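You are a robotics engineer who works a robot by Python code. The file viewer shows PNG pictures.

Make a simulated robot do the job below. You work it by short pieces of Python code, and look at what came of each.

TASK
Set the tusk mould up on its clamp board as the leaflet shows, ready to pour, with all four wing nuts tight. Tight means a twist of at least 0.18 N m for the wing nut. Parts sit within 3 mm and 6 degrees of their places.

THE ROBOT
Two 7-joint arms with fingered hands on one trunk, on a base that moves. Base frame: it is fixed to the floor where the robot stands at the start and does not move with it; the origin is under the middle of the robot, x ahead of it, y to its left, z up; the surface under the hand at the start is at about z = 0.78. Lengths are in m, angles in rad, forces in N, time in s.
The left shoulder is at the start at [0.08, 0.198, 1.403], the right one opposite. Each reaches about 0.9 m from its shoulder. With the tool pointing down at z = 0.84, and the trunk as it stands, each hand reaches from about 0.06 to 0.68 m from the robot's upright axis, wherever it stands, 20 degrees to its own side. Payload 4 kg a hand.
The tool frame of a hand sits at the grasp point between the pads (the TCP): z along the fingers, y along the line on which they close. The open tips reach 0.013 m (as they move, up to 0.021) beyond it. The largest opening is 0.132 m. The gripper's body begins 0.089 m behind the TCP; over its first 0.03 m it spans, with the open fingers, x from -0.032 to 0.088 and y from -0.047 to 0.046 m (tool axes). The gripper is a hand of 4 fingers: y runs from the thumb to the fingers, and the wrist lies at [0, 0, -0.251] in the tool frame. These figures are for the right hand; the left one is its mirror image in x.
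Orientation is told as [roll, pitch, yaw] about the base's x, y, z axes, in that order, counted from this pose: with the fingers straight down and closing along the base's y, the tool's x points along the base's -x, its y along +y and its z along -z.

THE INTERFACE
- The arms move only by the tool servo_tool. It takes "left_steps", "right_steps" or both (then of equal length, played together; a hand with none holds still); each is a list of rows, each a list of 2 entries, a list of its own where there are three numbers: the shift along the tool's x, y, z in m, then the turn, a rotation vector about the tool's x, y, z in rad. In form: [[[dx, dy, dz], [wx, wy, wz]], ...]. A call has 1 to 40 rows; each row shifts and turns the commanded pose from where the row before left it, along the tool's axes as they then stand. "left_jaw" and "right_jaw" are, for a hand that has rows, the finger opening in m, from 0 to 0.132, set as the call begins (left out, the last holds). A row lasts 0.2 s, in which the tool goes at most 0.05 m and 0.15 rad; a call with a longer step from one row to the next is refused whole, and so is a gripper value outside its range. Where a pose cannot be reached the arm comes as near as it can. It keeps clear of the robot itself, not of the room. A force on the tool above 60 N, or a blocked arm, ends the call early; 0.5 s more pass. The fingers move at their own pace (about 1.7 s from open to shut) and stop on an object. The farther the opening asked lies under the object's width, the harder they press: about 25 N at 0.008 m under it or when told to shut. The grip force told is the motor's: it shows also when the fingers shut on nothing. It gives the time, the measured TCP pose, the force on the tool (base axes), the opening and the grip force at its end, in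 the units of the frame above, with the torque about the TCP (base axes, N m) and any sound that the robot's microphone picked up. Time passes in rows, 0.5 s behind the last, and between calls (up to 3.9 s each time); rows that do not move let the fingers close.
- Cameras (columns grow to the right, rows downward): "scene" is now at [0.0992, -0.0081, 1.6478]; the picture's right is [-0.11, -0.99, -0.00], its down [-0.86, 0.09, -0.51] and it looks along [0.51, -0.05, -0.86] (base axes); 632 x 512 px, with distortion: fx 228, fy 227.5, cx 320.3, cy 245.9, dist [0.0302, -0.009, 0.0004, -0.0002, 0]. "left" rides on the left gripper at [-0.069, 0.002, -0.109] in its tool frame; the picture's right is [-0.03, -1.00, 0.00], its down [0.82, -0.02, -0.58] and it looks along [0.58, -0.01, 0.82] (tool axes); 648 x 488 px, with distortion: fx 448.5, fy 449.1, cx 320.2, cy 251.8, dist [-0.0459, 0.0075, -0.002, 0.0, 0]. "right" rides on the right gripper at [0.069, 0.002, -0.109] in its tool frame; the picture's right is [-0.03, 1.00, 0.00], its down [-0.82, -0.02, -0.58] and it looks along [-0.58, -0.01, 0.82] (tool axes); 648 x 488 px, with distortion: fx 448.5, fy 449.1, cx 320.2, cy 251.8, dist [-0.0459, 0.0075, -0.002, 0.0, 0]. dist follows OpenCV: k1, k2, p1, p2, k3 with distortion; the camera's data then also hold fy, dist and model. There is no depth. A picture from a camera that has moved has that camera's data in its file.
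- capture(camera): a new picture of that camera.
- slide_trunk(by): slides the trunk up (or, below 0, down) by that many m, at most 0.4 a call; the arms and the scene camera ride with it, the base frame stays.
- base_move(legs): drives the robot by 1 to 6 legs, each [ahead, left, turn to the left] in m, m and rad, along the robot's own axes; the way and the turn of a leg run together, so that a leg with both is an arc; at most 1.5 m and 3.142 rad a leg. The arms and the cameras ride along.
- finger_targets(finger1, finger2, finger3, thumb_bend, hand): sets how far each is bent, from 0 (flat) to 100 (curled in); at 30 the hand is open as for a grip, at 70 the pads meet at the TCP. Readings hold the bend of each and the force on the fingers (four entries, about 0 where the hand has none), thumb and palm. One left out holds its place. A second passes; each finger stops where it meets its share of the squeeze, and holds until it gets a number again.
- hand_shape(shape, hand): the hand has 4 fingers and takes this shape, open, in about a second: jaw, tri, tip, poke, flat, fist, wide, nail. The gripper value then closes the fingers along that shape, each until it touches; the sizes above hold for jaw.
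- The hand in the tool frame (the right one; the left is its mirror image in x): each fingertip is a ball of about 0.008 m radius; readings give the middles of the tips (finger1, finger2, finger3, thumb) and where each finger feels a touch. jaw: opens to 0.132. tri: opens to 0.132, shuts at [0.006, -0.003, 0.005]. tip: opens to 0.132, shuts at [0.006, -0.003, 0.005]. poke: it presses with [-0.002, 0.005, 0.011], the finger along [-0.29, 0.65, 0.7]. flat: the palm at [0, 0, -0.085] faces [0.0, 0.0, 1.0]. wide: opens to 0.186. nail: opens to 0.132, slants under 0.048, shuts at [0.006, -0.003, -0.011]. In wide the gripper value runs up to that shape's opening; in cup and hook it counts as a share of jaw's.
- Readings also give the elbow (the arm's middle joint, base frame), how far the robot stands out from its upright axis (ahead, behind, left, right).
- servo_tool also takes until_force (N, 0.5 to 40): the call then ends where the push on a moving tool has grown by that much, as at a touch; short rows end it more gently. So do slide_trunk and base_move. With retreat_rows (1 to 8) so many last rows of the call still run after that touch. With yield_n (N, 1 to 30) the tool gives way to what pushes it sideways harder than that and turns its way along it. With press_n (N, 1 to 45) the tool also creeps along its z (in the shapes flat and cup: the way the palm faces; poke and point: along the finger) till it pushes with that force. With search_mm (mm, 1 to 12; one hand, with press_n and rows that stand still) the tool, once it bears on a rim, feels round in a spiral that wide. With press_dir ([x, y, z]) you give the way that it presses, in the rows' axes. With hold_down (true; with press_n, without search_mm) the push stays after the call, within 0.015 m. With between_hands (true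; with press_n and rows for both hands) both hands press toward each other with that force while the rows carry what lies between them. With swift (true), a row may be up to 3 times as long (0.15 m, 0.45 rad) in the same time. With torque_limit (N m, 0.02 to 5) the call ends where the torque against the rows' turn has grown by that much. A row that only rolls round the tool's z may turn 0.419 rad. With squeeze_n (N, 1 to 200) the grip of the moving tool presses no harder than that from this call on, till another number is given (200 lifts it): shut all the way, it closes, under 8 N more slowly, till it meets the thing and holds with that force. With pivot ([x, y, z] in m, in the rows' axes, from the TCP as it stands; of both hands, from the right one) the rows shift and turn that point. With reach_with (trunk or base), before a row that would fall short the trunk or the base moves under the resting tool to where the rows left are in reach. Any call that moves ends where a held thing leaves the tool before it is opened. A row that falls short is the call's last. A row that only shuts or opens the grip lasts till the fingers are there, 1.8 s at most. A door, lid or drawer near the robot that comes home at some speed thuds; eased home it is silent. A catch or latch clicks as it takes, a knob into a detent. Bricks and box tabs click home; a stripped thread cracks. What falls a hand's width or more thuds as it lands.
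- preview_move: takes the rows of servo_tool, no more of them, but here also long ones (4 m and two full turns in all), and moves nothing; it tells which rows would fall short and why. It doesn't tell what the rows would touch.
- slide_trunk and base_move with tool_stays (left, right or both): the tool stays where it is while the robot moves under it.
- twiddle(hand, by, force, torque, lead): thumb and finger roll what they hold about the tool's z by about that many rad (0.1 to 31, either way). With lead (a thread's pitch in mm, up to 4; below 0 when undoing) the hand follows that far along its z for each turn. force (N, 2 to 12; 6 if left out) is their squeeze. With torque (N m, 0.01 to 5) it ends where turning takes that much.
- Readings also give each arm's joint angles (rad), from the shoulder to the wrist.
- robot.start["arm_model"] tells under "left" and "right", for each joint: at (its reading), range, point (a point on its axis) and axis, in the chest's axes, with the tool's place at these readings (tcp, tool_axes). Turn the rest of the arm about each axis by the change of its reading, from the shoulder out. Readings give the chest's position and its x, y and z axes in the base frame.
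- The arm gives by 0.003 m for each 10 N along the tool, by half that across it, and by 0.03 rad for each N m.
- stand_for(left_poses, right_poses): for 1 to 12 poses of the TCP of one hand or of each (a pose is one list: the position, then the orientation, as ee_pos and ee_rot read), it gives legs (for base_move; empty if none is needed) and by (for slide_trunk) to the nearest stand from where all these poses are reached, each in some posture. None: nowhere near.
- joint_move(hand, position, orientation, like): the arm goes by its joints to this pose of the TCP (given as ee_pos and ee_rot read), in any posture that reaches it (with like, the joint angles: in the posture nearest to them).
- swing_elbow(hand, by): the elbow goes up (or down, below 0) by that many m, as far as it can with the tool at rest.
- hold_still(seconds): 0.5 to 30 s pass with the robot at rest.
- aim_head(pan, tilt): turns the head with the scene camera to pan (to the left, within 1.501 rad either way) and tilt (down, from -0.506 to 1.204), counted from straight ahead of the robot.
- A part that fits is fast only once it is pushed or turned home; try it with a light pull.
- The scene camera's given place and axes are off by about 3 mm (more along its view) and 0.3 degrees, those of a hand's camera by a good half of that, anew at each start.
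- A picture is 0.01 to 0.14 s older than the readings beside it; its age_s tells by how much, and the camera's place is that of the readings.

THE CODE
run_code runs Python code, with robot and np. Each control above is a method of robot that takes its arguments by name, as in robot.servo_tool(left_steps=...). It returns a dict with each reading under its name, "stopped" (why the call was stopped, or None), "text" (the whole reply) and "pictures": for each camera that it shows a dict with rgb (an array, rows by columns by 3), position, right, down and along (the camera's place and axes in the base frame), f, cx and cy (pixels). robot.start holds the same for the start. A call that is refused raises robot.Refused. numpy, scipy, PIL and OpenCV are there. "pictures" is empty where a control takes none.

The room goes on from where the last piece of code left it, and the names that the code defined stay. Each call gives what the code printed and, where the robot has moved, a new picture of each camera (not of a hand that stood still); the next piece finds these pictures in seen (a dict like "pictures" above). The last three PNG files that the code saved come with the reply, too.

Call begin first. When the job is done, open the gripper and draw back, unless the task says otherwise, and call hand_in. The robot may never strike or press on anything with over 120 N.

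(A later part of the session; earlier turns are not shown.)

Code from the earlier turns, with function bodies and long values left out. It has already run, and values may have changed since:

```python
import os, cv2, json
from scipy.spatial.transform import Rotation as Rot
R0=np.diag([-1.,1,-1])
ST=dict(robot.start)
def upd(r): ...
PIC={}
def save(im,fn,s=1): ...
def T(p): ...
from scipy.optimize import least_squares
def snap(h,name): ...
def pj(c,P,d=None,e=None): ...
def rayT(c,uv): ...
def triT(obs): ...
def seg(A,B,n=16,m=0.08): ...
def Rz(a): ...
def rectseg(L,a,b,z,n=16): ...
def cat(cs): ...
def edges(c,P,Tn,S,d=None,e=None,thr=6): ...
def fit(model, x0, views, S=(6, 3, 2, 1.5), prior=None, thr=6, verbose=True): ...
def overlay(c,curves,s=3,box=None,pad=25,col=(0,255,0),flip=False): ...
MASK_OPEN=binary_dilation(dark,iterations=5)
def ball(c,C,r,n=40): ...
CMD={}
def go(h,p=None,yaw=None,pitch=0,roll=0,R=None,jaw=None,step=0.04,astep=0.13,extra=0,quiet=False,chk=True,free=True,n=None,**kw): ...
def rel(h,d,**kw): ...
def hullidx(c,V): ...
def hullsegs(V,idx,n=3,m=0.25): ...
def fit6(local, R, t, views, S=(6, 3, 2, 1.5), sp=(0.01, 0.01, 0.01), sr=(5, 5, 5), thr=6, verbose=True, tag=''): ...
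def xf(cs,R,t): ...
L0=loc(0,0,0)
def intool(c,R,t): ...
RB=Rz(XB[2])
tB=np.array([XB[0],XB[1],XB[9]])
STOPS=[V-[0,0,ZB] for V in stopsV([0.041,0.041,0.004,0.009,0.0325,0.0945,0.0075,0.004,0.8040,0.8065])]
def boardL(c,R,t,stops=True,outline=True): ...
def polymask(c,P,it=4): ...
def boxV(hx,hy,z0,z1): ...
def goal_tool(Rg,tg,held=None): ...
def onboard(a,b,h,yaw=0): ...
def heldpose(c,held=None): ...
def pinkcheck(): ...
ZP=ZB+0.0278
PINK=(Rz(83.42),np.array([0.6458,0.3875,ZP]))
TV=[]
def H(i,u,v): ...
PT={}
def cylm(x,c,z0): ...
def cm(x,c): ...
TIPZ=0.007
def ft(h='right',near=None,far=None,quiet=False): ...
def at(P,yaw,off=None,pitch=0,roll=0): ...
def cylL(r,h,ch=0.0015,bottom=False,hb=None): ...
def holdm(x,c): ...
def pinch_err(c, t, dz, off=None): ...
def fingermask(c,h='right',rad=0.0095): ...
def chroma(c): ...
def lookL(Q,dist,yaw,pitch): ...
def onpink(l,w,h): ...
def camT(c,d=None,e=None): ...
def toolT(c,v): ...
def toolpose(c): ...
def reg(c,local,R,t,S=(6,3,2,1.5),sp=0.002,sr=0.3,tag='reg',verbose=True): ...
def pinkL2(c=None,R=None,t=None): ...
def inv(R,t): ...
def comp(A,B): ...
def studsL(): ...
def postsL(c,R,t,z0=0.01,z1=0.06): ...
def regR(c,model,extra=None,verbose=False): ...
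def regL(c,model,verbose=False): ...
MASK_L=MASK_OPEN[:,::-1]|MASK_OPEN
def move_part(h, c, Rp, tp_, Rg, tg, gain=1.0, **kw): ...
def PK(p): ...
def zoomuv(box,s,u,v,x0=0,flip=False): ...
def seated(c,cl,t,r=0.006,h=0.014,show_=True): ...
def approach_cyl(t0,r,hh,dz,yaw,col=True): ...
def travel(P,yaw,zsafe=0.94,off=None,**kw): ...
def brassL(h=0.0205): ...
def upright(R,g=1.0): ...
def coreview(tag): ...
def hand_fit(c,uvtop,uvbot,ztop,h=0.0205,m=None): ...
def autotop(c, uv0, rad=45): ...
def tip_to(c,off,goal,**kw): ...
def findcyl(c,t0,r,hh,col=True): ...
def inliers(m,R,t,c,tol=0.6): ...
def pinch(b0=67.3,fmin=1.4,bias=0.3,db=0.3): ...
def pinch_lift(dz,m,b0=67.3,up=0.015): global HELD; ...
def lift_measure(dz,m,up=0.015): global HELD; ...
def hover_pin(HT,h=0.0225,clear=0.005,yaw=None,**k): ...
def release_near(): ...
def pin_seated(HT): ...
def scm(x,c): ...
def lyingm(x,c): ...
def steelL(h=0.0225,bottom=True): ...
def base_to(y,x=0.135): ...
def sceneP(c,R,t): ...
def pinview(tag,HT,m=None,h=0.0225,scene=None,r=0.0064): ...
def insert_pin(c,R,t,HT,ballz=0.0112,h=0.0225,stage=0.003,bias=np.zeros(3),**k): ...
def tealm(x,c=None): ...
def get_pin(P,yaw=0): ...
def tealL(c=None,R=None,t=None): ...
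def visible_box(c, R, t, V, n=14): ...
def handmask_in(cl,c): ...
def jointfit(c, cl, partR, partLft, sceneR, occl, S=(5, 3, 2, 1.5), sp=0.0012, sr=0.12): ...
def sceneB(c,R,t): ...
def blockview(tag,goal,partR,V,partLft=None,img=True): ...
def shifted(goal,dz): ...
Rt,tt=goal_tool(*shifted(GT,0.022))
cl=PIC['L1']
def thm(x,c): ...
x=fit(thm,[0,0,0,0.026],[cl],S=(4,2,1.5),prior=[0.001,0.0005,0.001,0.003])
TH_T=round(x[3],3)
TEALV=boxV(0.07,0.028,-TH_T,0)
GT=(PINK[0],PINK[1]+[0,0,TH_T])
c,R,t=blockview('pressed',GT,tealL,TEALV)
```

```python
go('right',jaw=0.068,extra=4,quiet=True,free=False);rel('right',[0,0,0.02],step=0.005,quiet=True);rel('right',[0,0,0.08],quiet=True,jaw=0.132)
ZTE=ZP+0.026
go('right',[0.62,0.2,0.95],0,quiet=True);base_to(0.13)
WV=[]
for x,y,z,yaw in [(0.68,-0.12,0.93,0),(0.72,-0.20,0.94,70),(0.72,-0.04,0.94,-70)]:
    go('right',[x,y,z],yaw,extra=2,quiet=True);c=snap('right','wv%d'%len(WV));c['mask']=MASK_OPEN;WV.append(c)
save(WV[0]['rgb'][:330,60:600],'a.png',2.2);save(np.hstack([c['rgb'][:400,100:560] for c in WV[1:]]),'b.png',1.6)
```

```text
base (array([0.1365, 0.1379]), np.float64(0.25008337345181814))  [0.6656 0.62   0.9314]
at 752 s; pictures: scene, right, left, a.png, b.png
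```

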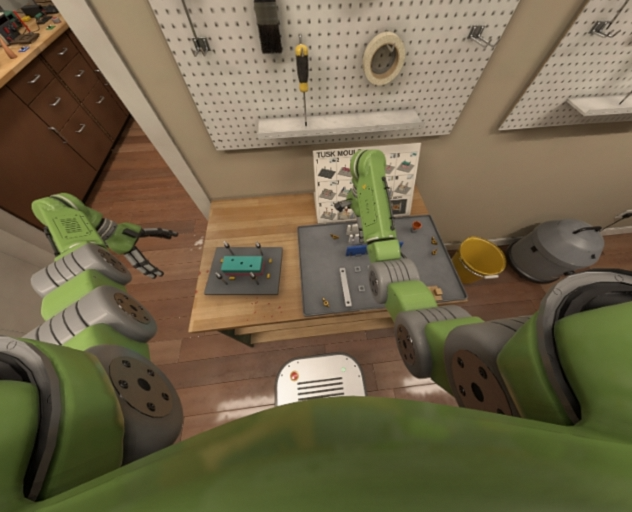

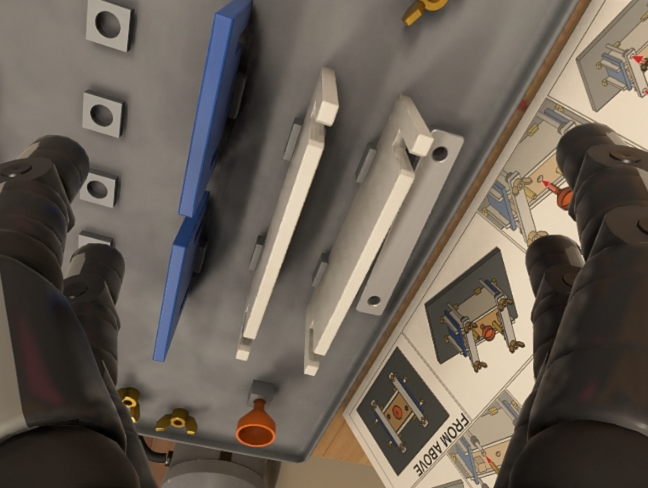

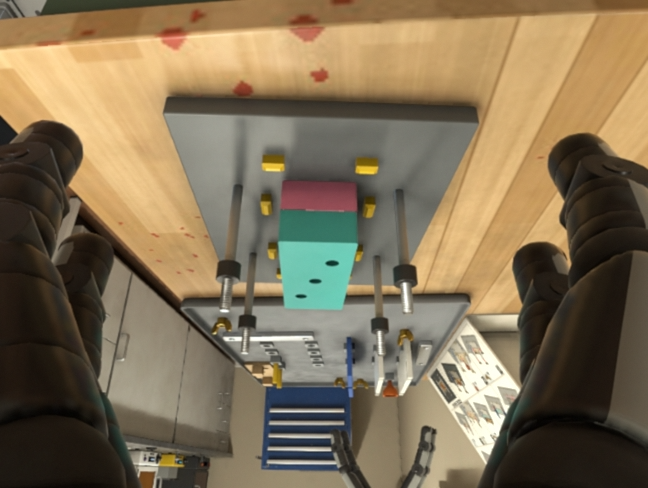

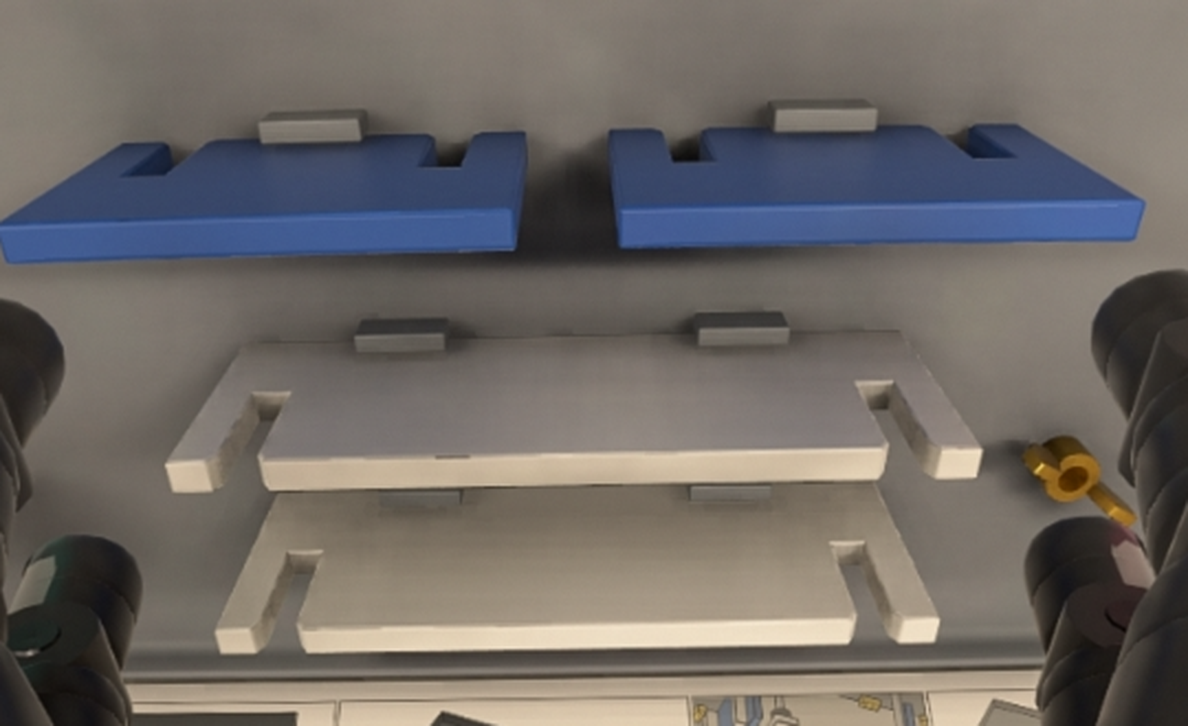

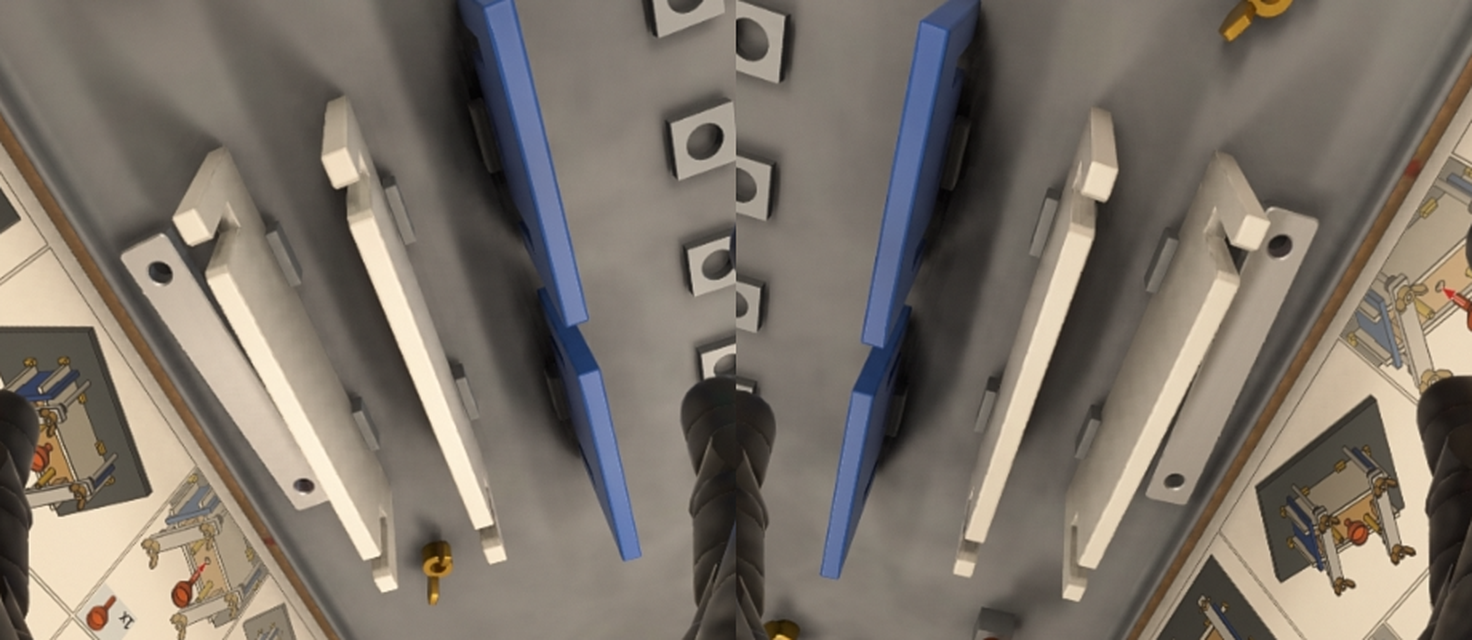

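```python
A0=lambda u,v:((u+.5)/2.2-.5+60,(v+.5)/2.2-.5)
A1=lambda u,v:((u+.5)/1.6-.5+100,(v+.5)/1.6-.5)
A2=lambda u,v:((u-736+.5)/1.6-.5+100,(v+.5)/1.6-.5)
for n,o in dict(w1R=[A0(190,476),A1(341,168),A2(964,568)],w1L=[A0(956,463),A1(495,552),A2(1099,185)],w2R=[A0(236,640),A1(196,226),A2(1074,590)],w2L=[A0(919,629),A1(385,581),A2(1248,232)]).items():
    P,e=triT(list(zip(WV,o)));PT[n]=P;print(n,P,e)
for n,o in dict(bR=[(WV[0],A0(5,245)),(WV[2],A2(831,577))],bRi=[(WV[0],A0(515,228)),(WV[1],A1(577,323))],bL=[(WV[0],A0(1140,220)),(WV[1],A1(631,559))],bLi=[(WV[0],A0(621,228)),(WV[2],A2(872,345))]).items():
    P,e=triT(o);PT[n]=P;print(n,P,e)
def onx(c,uv,X):
    o,d=rayT(c,uv);return o+d[0]*(X-o[0])/d[0,0]
c=WV[0];Xw=PT['w1R'][0]-0.004
for uv in [(165,461),(216,459),(260,455),(251,393),(290,392),(856,382),(893,380),(887,447),(934,446),(982,448),(245,343),(900,331)]: print('w',uv,onx(c,A0(*uv),Xw))
Xb=PT['bL'][0]-0.004
for uv in [(620,207),(1144,200),(672,162),(716,161),(971,157),(1018,156),(610,130),(663,128),(704,128),(1018,125)]: print('b',uv,onx(c,A0(*uv),Xb))
```

```text
w1R [ 0.7193 -0.2058  0.8503] [[0.6, -0.2], [-0.0, -0.3], [0.0, 0.4]]
w1L [ 0.7201 -0.0381  0.8504] [[0.6, 0.2], [-0.6, -0.1], [-0.9, -0.0]]
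w2R [ 0.7664 -0.2058  0.8496] [[1.3, -0.9], [-1.3, 0.1], [-0.6, 0.7]]
w2L [ 0.7674 -0.0376  0.8497] [[0.2, -0.1], [0.5, -0.4], [0.8, 0.5]]
bR [ 0.6676 -0.2298  0.8498] [[0.2, -0.3], [0.1, 0.2]]
bRi [ 0.6673 -0.1316  0.8506] [[0.1, 0.2], [0.1, -0.1]]
bL [ 0.6679 -0.0137  0.8514] [[0.7, 1.3], [0.5, -0.8]]
bLi [ 0.6676 -0.1116  0.8495] [[0.5, -0.9], [0.5, 0.6]]
w (165, 461) [ 0.7153 -0.2105  0.8507]
w (216, 459) [ 0.7153 -0.1994  0.8503]
w (260, 455) [ 0.7153 -0.19    0.849 ]
w (251, 393) [ 0.7153 -0.2003  0.8182]
w (290, 392) [ 0.7153 -0.1907  0.8181]
w (856, 382) [ 0.7153 -0.0536  0.8192]
w (893, 380) [ 0.7153 -0.0445  0.8184]
w (887, 447) [ 0.7153 -0.0545  0.8511]
w (934, 446) [ 0.7153 -0.0443  0.851 ]
w (982, 448) [ 0.7153 -0.0343  0.8523]
w (245, 343) [ 0.7153 -0.2102  0.7874]
w (900, 331) [ 0.7153 -0.0346  0.7888]
b (620, 207) [ 0.6639 -0.112   0.8501]
b (1144, 200) [ 0.6639 -0.014   0.8506]
b (672, 162) [ 0.6639 -0.0996  0.8179]
b (716, 161) [ 0.6639 -0.0903  0.8178]
b (971, 157) [ 0.6639 -0.0357  0.8176]
b (1018, 156) [ 0.6639 -0.0254  0.8172]
b (610, 130) [ 0.6639 -0.1118  0.7863]
b (663, 128) [ 0.6639 -0.099   0.7854]
b (704, 128) [ 0.6639 -0.0893  0.7863]
b (1018, 125) [ 0.6639 -0.0143  0.7878]
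at 752 s; pictures: none, as the robot has not moved
```

```python
# wall frame: origin in the middle of the top face, x along the wall, y across, z up
def whiteC(hl,si,so,sd,h,side):
    y=side*0.004;cs=[]
    for s in (1,-1):
        cs+=[seg([s*si,y,-0.006],[s*si,y,-sd],6,0.1),seg([s*so,y,-0.006],[s*so,y,-sd],6,0.1),seg([s*si,y,-sd],[s*so,y,-sd],3,0.25),seg([s*hl,y,0],[s*hl,y,-h],10,0.1)]
    return cs+[seg([-si,yy,0],[si,yy,0],16,0.05) for yy in (0.004,-0.004)]
def wm(x,c):
    cs=[]
    for X,Y in ((x[0],x[1]),(x[2],x[3])):
        R=Rz(90+x[4]);t=np.array([X,Y,x[5]]);side=np.sign((R.T@(camT(c)[0]-t))[1])
        cc=whiteC(x[6],x[7],x[8],x[9],0.06,side)
        cs+=xf(cc if c is WV[0] or c is PIC['t1'] else cc[-2:],R,t)
    return cs
xw=fit(wm,[0.7197,-0.122,0.767,-0.122,-0.3,0.8502,0.0885,0.0686,0.078,0.032],WV+[PIC['t1']],S=(3,2,1.5),thr=4)
def blueC(hl,si,so,sd,h,side):
    y=side*0.004;cs=[]
    for s in (1,-1):
        cs+=[seg([s*si,y,-h+0.005],[s*si,y,-sd],6,0.1),seg([s*so,y,-h+0.005],[s*so,y,-sd],6,0.1),seg([s*si,y,-sd],[s*so,y,-sd],3,0.25),seg([s*hl,y,0],[s*hl,y,-h],10,0.1),seg([s*hl,-0.004,0],[s*hl,0.004,0],3,0.25),seg([s*so,y,-h],[s*hl,y,-h],3,0.3)]
    return cs+[seg([-hl,yy,0],[hl,yy,0],16,0.05) for yy in (0.004,-0.004)]
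def bm(x,c):
    cs=[]
    for X,Y in ((x[0],x[1]),(x[2],x[3])):
        R=Rz(90+x[4]);t=np.array([X,Y,x[5]]);side=np.sign((R.T@(camT(c)[0]-t))[1])
        cc=blueC(x[6],x[7],x[8],x[9],x[10],side);cs+=xf(cc if c not in WV[1:] else cc[-2:],R,t)
    return cs
def bm(x,c):
    cs=[]
    for X,Y in ((x[0],x[1]),(x[2],x[3])):
        R=Rz(90+x[4]);t=np.array([X,Y,x[5]]);side=np.sign((R.T@(camT(c)[0]-t))[1])
        cc=blueC(x[6],x[7],x[8],x[9],x[10],side);cs+=xf(cc if c['name'] not in ('wv1','wv2') else cc[-2:],R,t)
    return cs
xbl=fit(bm,[0.6677,-0.0627,0.6675,-0.1807,-0.2,0.8502,0.049,0.0273,0.0371,0.0325,0.0665],WV+[PIC['tray2'],TV[0]],S=(3,2,1.5),thr=4)
go('right',[0.7197,-0.122,0.92],89.8,jaw=0.018,quiet=True,astep=0.14)
go('right',[0.7197,-0.122,0.875],89.8,extra=2,step=0.015)
```

```text
fit [ 0.72   -0.1223  0.7676 -0.1225 -0.117   0.8494  0.0887  0.069   0.0785  0.0336] n 428 of 456 med 0.27
fit [ 0.6681 -0.0627  0.6679 -0.1819 -0.0816  0.8489  0.0498  0.0279  0.037   0.0324  0.0658] n 527 of 692 med 0.50
r t=758 [ 0.7206 -0.1215  0.8752] [ 0.5  0.1 89.9] F [-0.   0.5 -0.4] M [-0.02  0.01  0.03] w 0.0188 g 0.0 [0.0, 0.0, 0.0, 0.0]
at 758 s; pictures: scene, right
```

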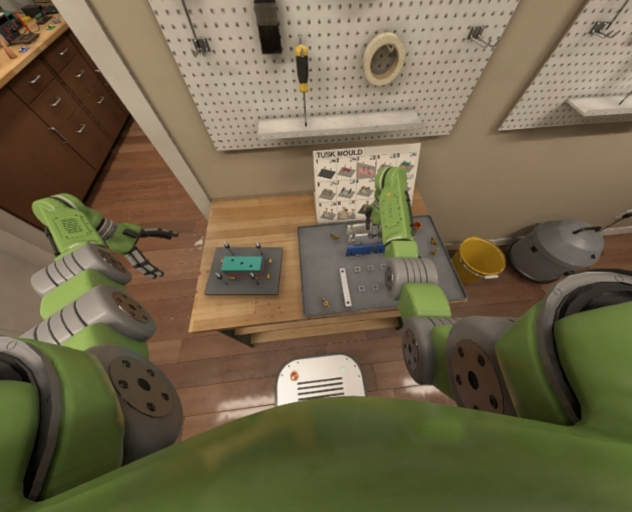

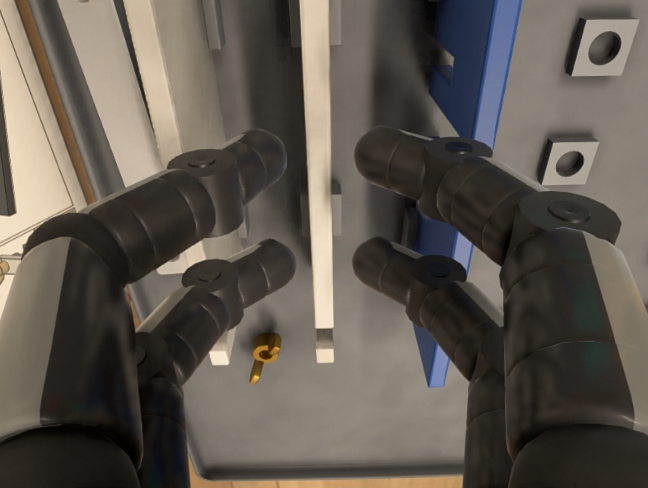

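```python
def whiteTop(c=None,R=None,t=None):
    cs=[seg([-0.067,y,0],[0.067,y,0],30,0.02) for y in (0.004,-0.004)]
    for s in (1,-1): cs+=[seg([s*0.081,y,0],[s*0.089,y,0],3,0.2) for y in (0.004,-0.004)]+[seg([s*0.089,-0.004,0],[s*0.089,0.004,0],5,0.2)]
    return cs
MID=np.array([0,0.0003,TIPZ])
def grip_wall(t0,model,yaw=89.85,dz=0.0038,sq=14):
    c=snap('right','w');c['mask']=fingermask(c);R,t=fit6(model,Rz(yaw),t0,[c],S=(8,4,2),sp=(0.002,0.002,0.0002),sr=(0.01,0.01,0.5),thr=5)
    e=pinch_err(c,t,dz,MID);e[2]=t0[2]-dz+TIPZ-CMD['right'][0][2];print('err',e*1000)
    rel('right',e,step=0.003,extra=2,until_force=3,quiet=True)
    for i in range(3):
        c=snap('right','w');c['mask']=fingermask(c);R,t=fit6(model,Rz(yaw),t0,[c],S=(8,4,2),sp=(0.002,0.002,0.0002),sr=(0.01,0.01,0.5),thr=5,verbose=False);e=pinch_err(c,t,dz,MID);print('err',e*1000,'yaw',np.degrees(Rot.from_matrix(toolpose(c)[0]@R0.T@R.T).as_rotvec())[2])
        if abs(e[0])<0.0006 and abs(e[2])<0.0009 or i==2: break
        rel('right',e*[0.7,0.5,0.5],extra=2,quiet=True)
    r=go('right',jaw=0.0,extra=6,squeeze_n=sq,free=False);print(r['right_fingertips'])
    rel('right',[0,0,0.015],step=0.003,quiet=True,until_force=5);rel('right',[0,0,0.06],step=0.012,quiet=True);rel('right',[0,0,0.05],step=0.02,extra=2)
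    c=snap('right','w2');c['mask']=fingermask(c,rad=0.008)
    R,t=fit6(model,Rz(yaw),toolT(c,MID+[0,0,-dz]),[c],S=(8,4,2),sp=(0.002,0.002,0.0004),sr=(0.1,0.1,1),thr=5)
    return c,R,t
c,R,t=grip_wall(np.array([0.72,-0.1223,0.8495]),whiteTop);HELD=intool(c,R,t);print(HELD[1])
```

```text
t [ 0.7222 -0.1225  0.8494] rpy [ 0.    0.   89.87] n 65 inl 49 med 0.37
err [  0.8694  -1.2841 -22.3508]
err [ 0.7638  7.358  -4.2623] yaw -0.09806573496841518
err [-0.8286  3.4893 -1.8293] yaw -0.1608445281856358
err [ 0.2     1.7404 -1.6317] yaw -0.13503569060882717
r t=764 [ 0.7211 -0.1187  0.8493] [ 0.5  0.1 89.9] F [ 0.8  0.9 -0.3] M [-0.02 -0.01 -0.02] w 0.0051 g 14.1 [12.2, 12.5, 12.5, 12.3] 
[[0.0178, 0.0088, 0.0059], [-0.0182, 0.0096, 0.005], [-0.0182, -0.0087, 0.0059], [0.0187, -0.009, 0.0037]]
r t=768 [ 0.7192 -0.1191  0.9752] [ 0.3  0.1 89.8] F [-0.4 -0.1 -0.9] M [ 0.08 -0.01  0.03] w 0.0051 g 14.1 [12.2, 12.6, 12.6, 12.3] 
 t [ 0.7193 -0.1132  0.9683] rpy [ 0.   -0.   89.78] n 54 inl 51 med 0.10
[-0.0055 -0.0001  0.0065]
at 768 s; pictures: scene, right
```

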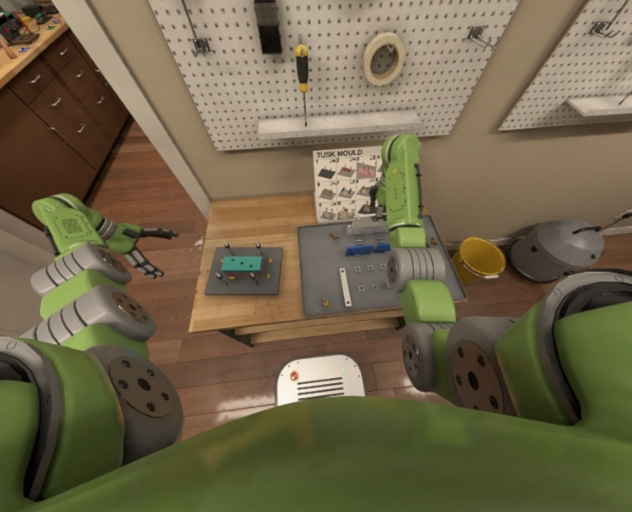

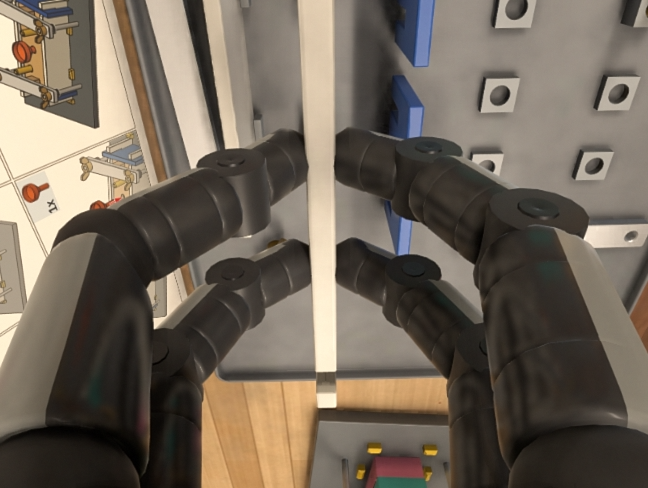

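```python
R,t=fit6(whiteTop,Rz(89.8),toolT(c,[0.0036,0,0.0]),[c],S=(8,4,2),sp=(0.002,0.002,0.000005),sr=(0.001,0.001,1),thr=5);HELD=intool(c,R,t);print(HELD[1])
ZB2=0.7965;WH=0.066
WHV=boxV(0.089,0.004,-WH,0)
def whiteLeft(c,R,t):
    cs=[seg([0.089,y,0],[0.089,y,-WH],14,0.05) for y in (0.004,-0.004)]+[seg([0.089,-0.004,z],[0.089,0.004,z],3,0.25) for z in (0,-WH)]
    side=np.sign((R.T@(camT(c)[0]-t))[1])*0.004
    return cs+[seg([0.03,y,0],[0.067,y,0],6) for y in (0.004,-0.004)]+[seg([-0.089,side,-WH],[0.089,side,-WH],10)]
def blockview(tag,goal,partR,V,partLft=None,img=True,box=(75,95,27),lock=False):
    cl=regL(snap('left','L1'),sceneB);c=snap('right','k4')
    partLft=partLft or (lambda c,R,t:visible_box(c,R,t,V))
    R,t,inl=jointfit(c,cl,partR,partLft,sceneB,V)
    Rg,tg=goal;print(tag,'a,b,z',(RB.T@(t-tg)*1000).round(1),'rot',np.degrees(RB.T@Rot.from_matrix(R@Rg.T).as_rotvec()).round(2),inl,'fix',((toolT(c,[0,0,0])-CMD['right'][0])*1000).round(1))
    if img:
        u,v=pj(cl,t)[0].astype(int)
        save(np.hstack([overlay(c,xf(sceneB(c,RB,tB),RB,tB),1,box=[60,0,588,488]),overlay(cl,xf(partLft(cl,R,t),R,t),4,box=[u-box[0],v-box[1],u+box[0],v+box[2]],flip=True)]),'a.png')
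    return c,R,t
def tealScene(c=None,R=None,t=None): return xf(tealL(),*comp(inv(RB,tB),GT))
def wallview(tag,goal,topm,leftm,V,scene,img=True,h=WH):
    # right camera: hand against the mould; left camera: the wall's lean
    cl=regL(snap('left','L1'),sceneB);c=snap('right','k4');c['mask']=fingermask(c,rad=0.008)
    R,t=fit6(topm,*heldpose(c),[c],S=(3,2),sp=(0.0005,0.0005,0.000005),sr=(0.001,0.001,0.5),thr=5,verbose=False);hp=intool(c,R,t)
    c=regR(c,scene,extra=polymask(c,V@R.T+t,3));R,t=heldpose(c,hp)
    cl['mask']=MASK_L|handmask_in(cl,c);Rl,tl=fit6(leftm,R,t,[cl],S=(5,3,2),sp=(0.0007,0.0007,0.0003),sr=(1,0.1,0.1),thr=5,verbose=False)
    Rg,tg=goal;f=lambda p:(RB.T@p*1000).round(1)
    print(tag,'right: top',f(t-tg),'yaw',np.degrees(Rot.from_matrix(R@Rg.T).as_rotvec())[2].round(2),'| left: top',f(tl-tg),'foot',f(tl+Rl@[0,0,-h]-tg+[0,0,h]),'fix',((toolT(c,[0,0,0])-CMD['right'][0])*1000).round(1))
    if img:
        b=overlay(cl,xf(leftm(cl,Rl,tl),Rl,tl),4,pad=22,flip=True);b=cv2.resize(b,(int(b.shape[1]*600/b.shape[0]),600))
        a=overlay(c,xf(scene(c,RB,tB),RB,tB)+xf(topm(),R,t),1.23,box=[100,0,548,488])[:600];save(np.hstack([a,b[:a.shape[0]]]),'a.png')
    return c,(R,t),(Rl,tl)
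def sceneT(c,R,t): return tealScene()+postsL(c,R,t,0.012,0.06)+rectseg(L0,0.1,0.135,0,24)
MOULD=np.r_[GT[1][:2],0]
GW1=(GT[0],MOULD+RB@[0.0325,0,0]+[0,0,ZB2+WH])
go('right',[0.66,0.0,0.985],83.4,quiet=True);base_to(0.45)
Rt,tt=goal_tool(GW1[0],GW1[1]+RB@[0.003,0,0.122]);go('right',tt,R=Rt,quiet=True)
Rt,tt=goal_tool(GW1[0],GW1[1]+RB@[0.003,0,0.064]);go('right',tt,R=Rt,step=0.012,extra=2,until_force=4)
c,(R,t),(Rl,tl)=wallview('hover',GW1,whiteTop,whiteLeft,WHV,sceneT)
```

```text
t [ 0.7192 -0.1223  0.9749] rpy [ 0.    0.   89.59] n 53 inl 25 med 0.67
[ 0.0037 -0.     -0.    ]
base (array([0.1372, 0.4553]), np.float64(-0.3801702011920864))  [0.6661 0.6197 0.9298]
r t=780 [0.6815 0.3856 0.927 ] [ 0.6  0.  83.4] F [-1.  -0.5 -0.9] M [ 0.02  0.05 -0.02] w 0.0051 g 14.1 [12.3, 12.5, 12.6, 12.2] 
hover right: top [ 3.4  0.3 64.1] yaw 0.15 | left: top [ 3.3  0.3 64.1] foot [ 3.3 -0.5 64.1] fix [ 0.4  1.1 -0.1]
at 780 s; pictures: scene, right, a.png
```

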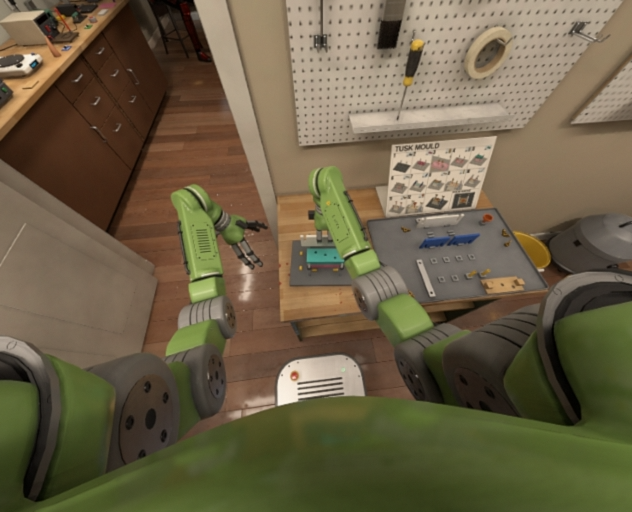

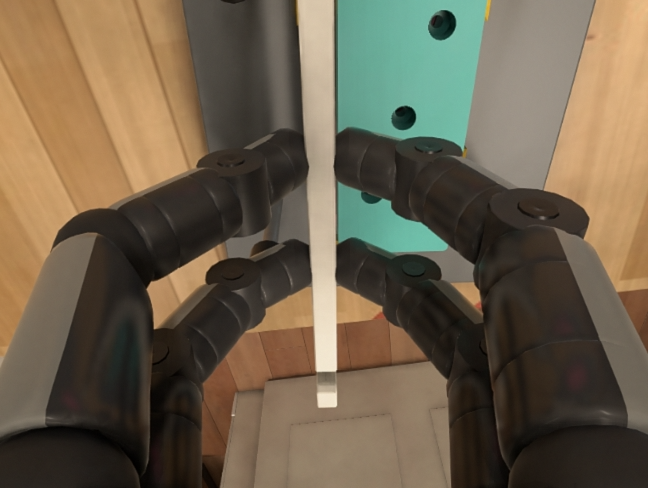

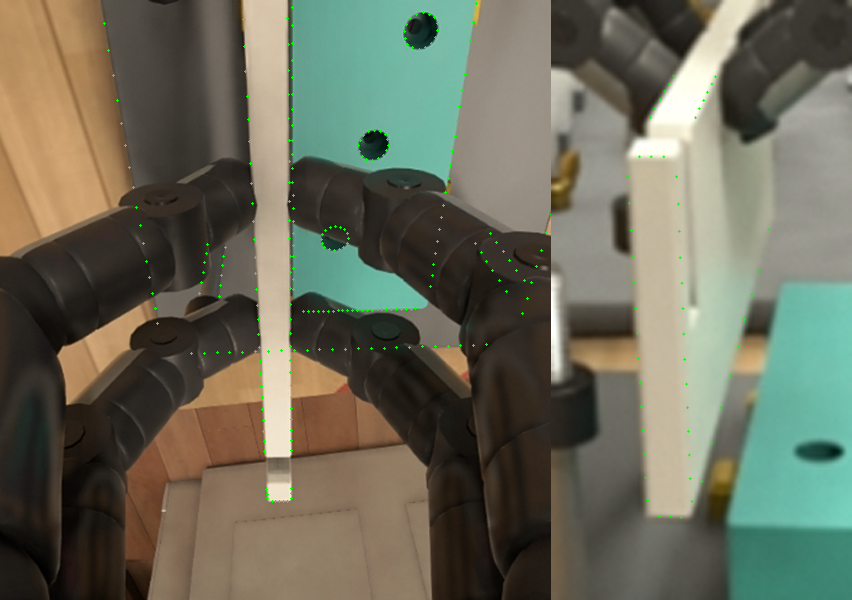

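```python
rel('right',RB@[-0.0012,0,-0.022],step=0.004,until_force=4,quiet=True)
rel('right',RB@[-0.0016,0,-0.027],step=0.004,until_force=4,extra=2)
c,(R,t),(Rl,tl)=wallview('low',GW1,whiteTop,whiteLeft,WHV,sceneT)
```

```text
r t=783 [0.6782 0.3883 0.8761] [ 0.5  0.  83.4] F [ 0.6  0.6 -0.6] M [ 0.01 -0.03 -0.01] w 0.0051 g 13.6 [12.1, 12.5, 12.7, 12.4] 
low right: top [-0.6  1.8 14.4] yaw 0.25 | left: top [-0.2  1.9 14.4] foot [-0.2  1.  14.4] fix [-0.5  2.1 -0.5]
at 783 s; pictures: scene, right, a.png
```

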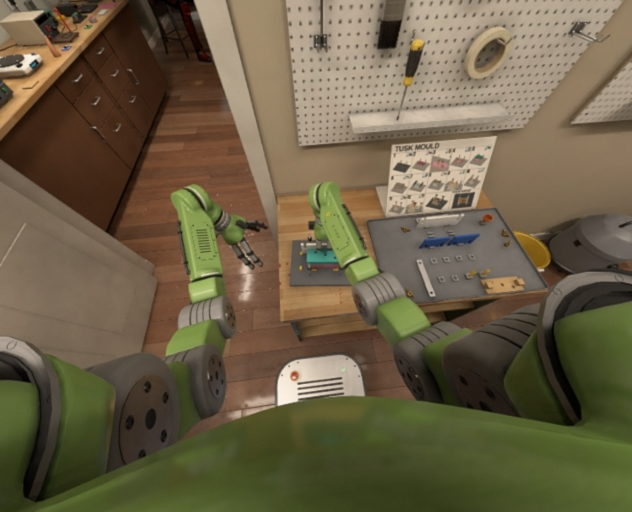

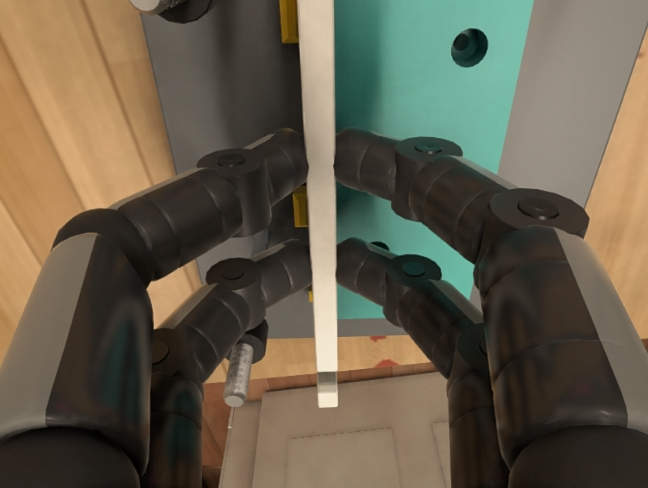

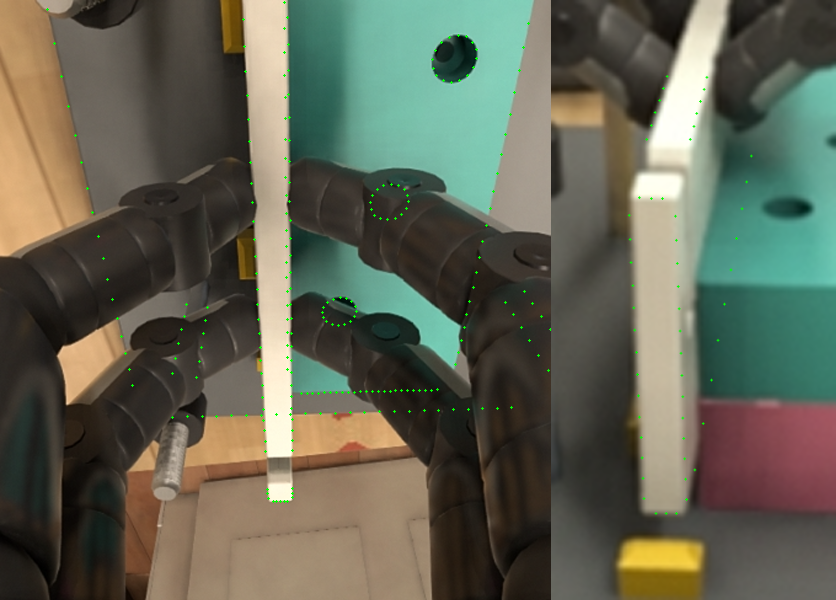

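```python
rel('right',RB@[0.0003,-0.0015,0],quiet=True,extra=1)
r=rel('right',[0,0,-0.016],step=0.001,until_force=4,chk=False,free=False);print(r.get('right_touch'))
c,(R,t),(Rl,tl)=wallview('touch',GW1,whiteTop,whiteLeft,WHV,sceneT)
```

```text
r t=786 [0.6779 0.3861 0.8715] [ 0.5  0.1 83.4] F [ 1.5  0.9 -0.3] M [-0.04  0.   -0.03] w 0.0052 g 14.3 [13.0, 12.2, 12.5, 13.3] stopped in row 10 (right hand): the force on the tool changed by as much as was asked; the
[[0.0179, 0.0039, 0.0037], [-0.0183, 0.0039, 0.0048], [-0.0188, -0.0039, 0.0054], [0.0175, -0.0047, 0.0044]]
touch right: top [-0.4 -0.9  7.6] yaw 0.19 | left: top [-1.1  4.9  7.6] foot [-1.4  8.2  7.7] fix [ 0.4  2.4 -1.4]
at 786 s; pictures: scene, right, a.png
```

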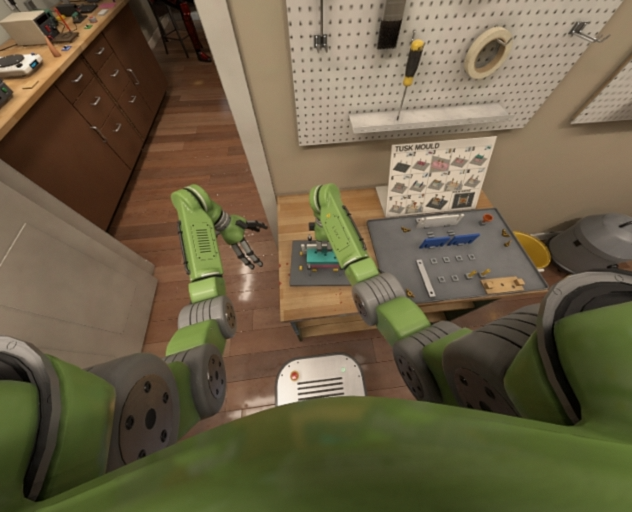

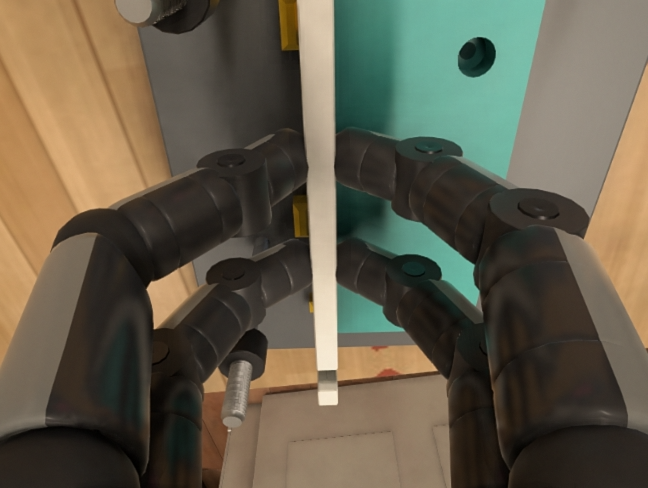

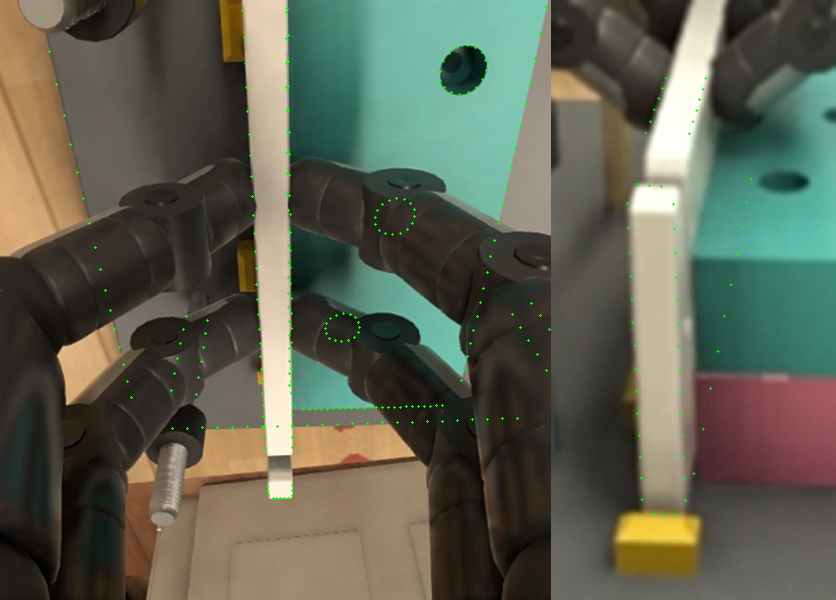

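```python
def wrench(n=1.5):
    r=upd(robot.hold_still(seconds=n));return RB.T@T(r['right_mean force']),RB.T@T(r['right_wrist_torque'])
print(wrench())
rel('right',[0,0,-0.0015],quiet=True,free=False,extra=1);print(wrench(),ST['right_finger forces'])
rel('right',[0,0,0.002],quiet=True,free=False,extra=1);print(wrench())
```

```text
(array([0.7485, 1.6873, 1.13  ]), array([-0.0222,  0.0026,  0.04  ]))
(array([0.5263, 2.5323, 1.94  ]), array([-0.1128, -0.041 ,  0.    ])) [13.0, 12.8, 13.4, 0.0, 13.3, 0.0]
(array([0.6878, 2.8783, 1.44  ]), array([-0.0376, -0.0137, -0.01  ]))
at 792 s; pictures: scene
```

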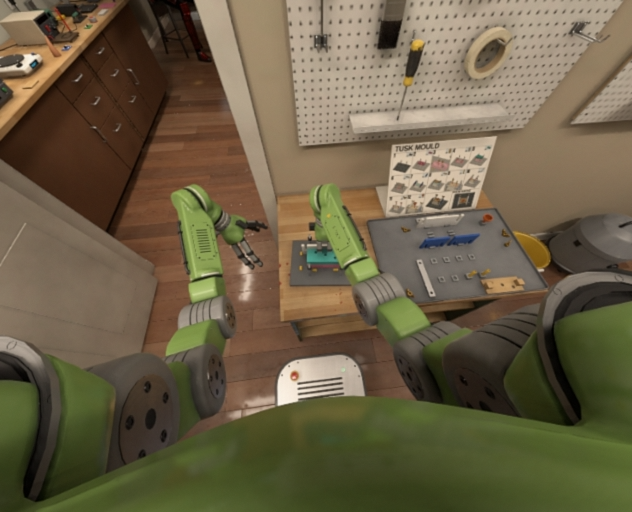

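```python
rel('right',RB@[-0.0003,0.0016,0],quiet=True,extra=1,free=False);print(wrench())
r=rel('right',[0,0,-0.009],step=0.001,until_force=4,chk=False,free=False);print(r.get('right_touch'));print(wrench())
c,(R,t),(Rl,tl)=wallview('touch',GW1,whiteTop,whiteLeft,WHV,sceneT)
```

```text
(array([0.2452, 0.5254, 0.75  ]), array([-0.129 , -0.0256, -0.03  ]))
r t=796 [0.6801 0.3878 0.8671] [ 0.6  0.2 83.4] F [ 0.1  1.  -1. ] M [ 0.07 -0.   -0.05] w 0.0057 g 13.7 [12.9, 13.2, 13.5, 12.3] stopped in row 7 (right hand): the force on the tool changed by as much as was asked; the 
[[0.0178, 0.0039, 0.0046], [-0.018, 0.0038, 0.0049], [-0.0185, -0.0045, 0.0051], [0.0179, -0.003, 0.0035]]
(array([-0.3084,  0.2922, -0.5   ]), array([ 0.0026,  0.0222, -0.02  ]))
touch right: top [0.1 1.3 3.8] yaw 0.17 | left: top [-0.6  6.1  3.8] foot [-0.1  6.5  3.8] fix [-1.   1.2 -0.8]
at 797 s; pictures: scene, right, a.png
```

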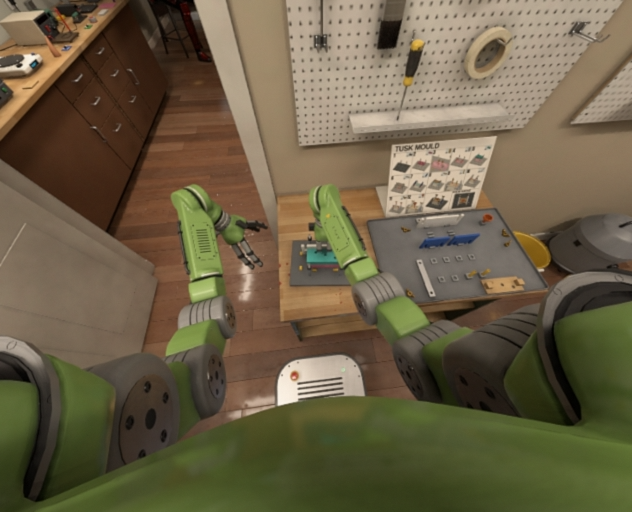

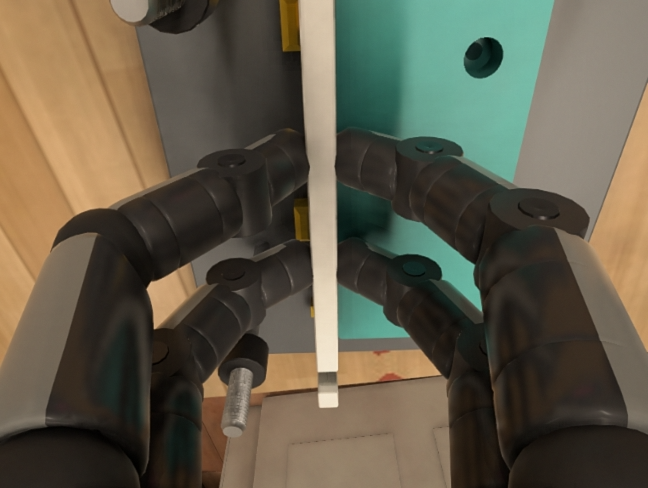

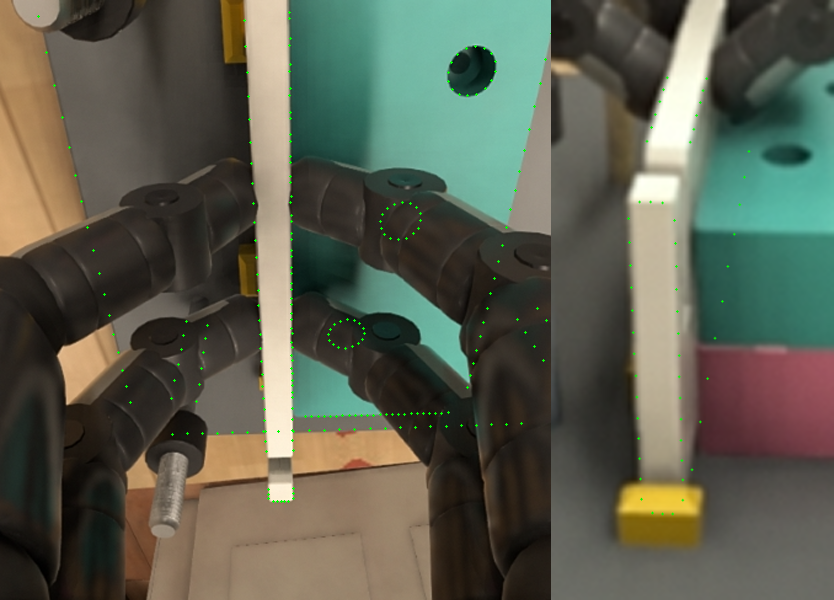

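```python
import inspect
r=go('right',jaw=0.02,extra=4,free=False);print(r['right_fingertips'])
rel('right',[0,0,0.03],step=0.01,extra=1,until_force=4)
c=snap('right','k');cl=snap('left','L')
save(np.hstack([c['rgb'],cl['rgb'][::-1,::-1]]),'a.png',1.3)
```

```text
r t=799 [0.6798 0.3875 0.8674] [ 0.5  0.2 83.4] F [ 0.4  0.7 -1.5] M [ 0.   -0.02 -0.02] w 0.0199 g 0.1 [0.0, 0.0, 0.1, 0.1] 
[[0.0178, 0.0183, 0.0046], [-0.018, 0.018, 0.006], [-0.0189, -0.0179, 0.0049], [0.018, -0.0168, 0.0047]]
r t=801 [0.6792 0.3896 0.8974] [ 0.5  0.2 83.6] F [ 0.4 -0.3  0.3] M [-0.02 -0.   -0.01] w 0.0199 g 0.0 [0.0, 0.1, 0.1, 0.0]
at 801 s; pictures: scene, right, a.png
```

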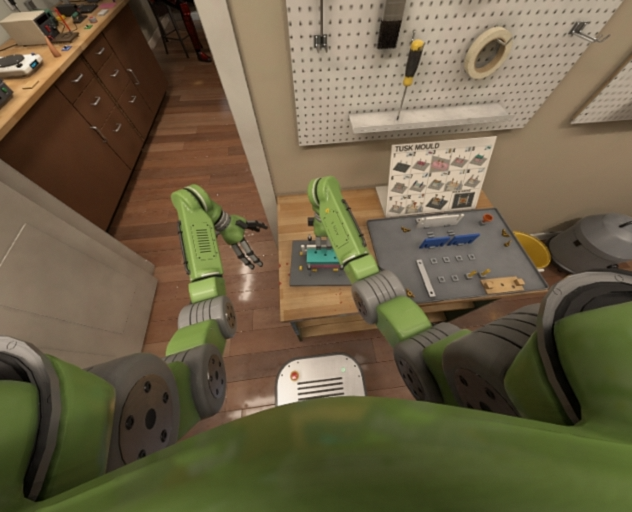

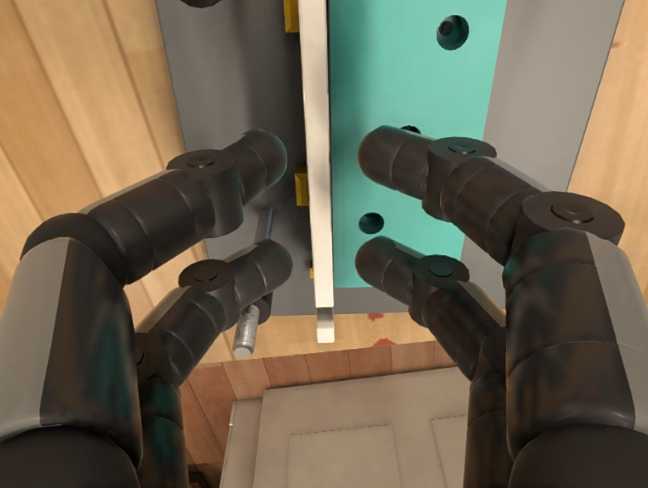

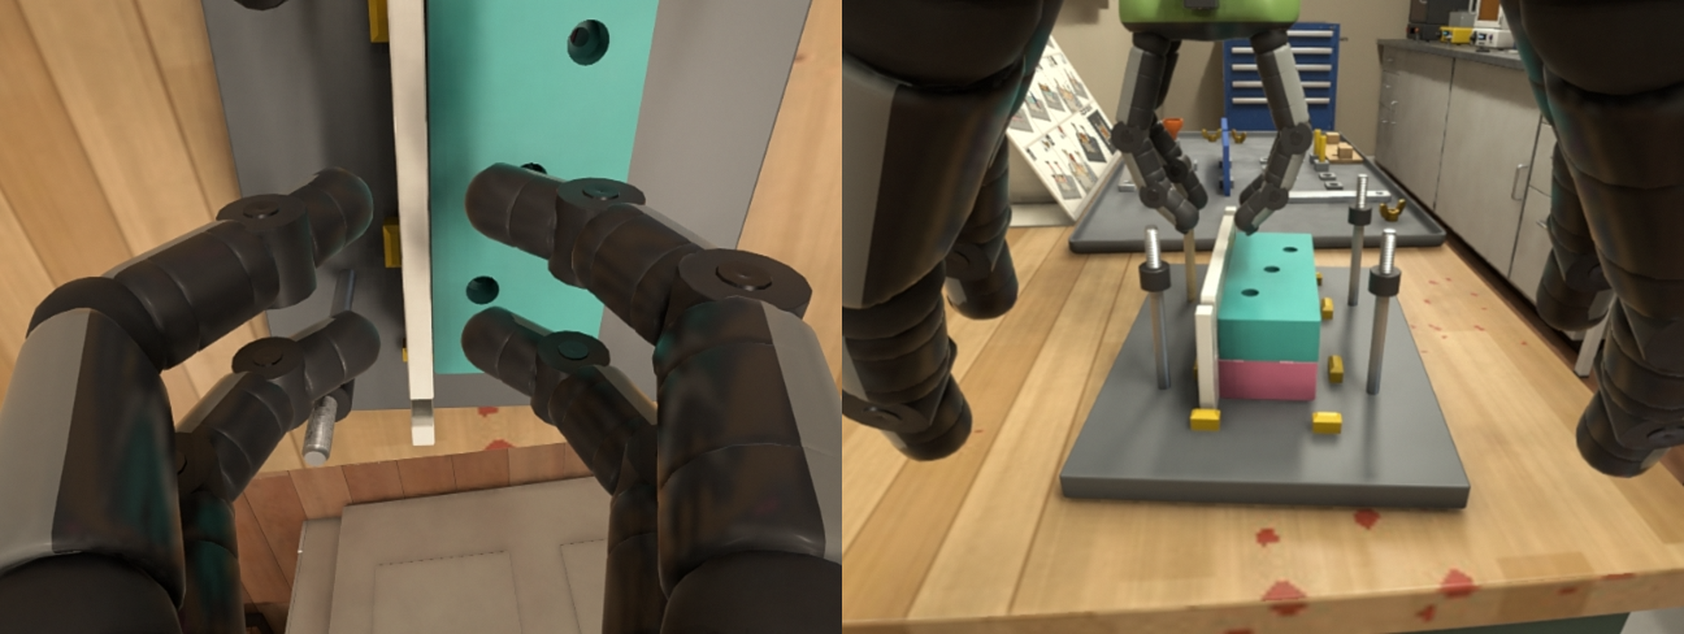

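```python
rel('right',[0,0,0.05],step=0.02,extra=2,quiet=True)
c=snap('right','k');cl=regL(snap('left','L'),sceneB)
Rg,tg=GW1
c=regR(c,sceneT,extra=polymask(c,WHV@Rg.T+tg,3))
cl['mask']=MASK_L
c['mask']=fingermask(c)
def wm(cc,R,t): return whiteLeft(cc,R,t) if cc['hand']=='left' else whiteTop()
R,t=fit6(wm,Rg,tg,[c,cl],S=(5,3,2),sp=(0.002,0.002,0.002),sr=(1,1,1),thr=5);print(RB.T@(t-tg)*1000)
b=overlay(cl,xf(whiteLeft(cl,Rg,tg),Rg,tg),5,pad=22,flip=True);b=cv2.resize(b,(int(b.shape[1]*800/b.shape[0]),800))
a=overlay(c,xf(whiteTop(),Rg,tg),1.64,box=[100,0,548,488])[:800];save(np.hstack([a,b[:a.shape[0]]]),'a.png')
```

```text
t [0.6791 0.3862 0.8619] rpy [ 0.27 -0.04 84.13] n 107 inl 96 med 0.20
[ 0.7019  2.3935 -0.6365]
at 802 s; pictures: scene, right, a.png
```

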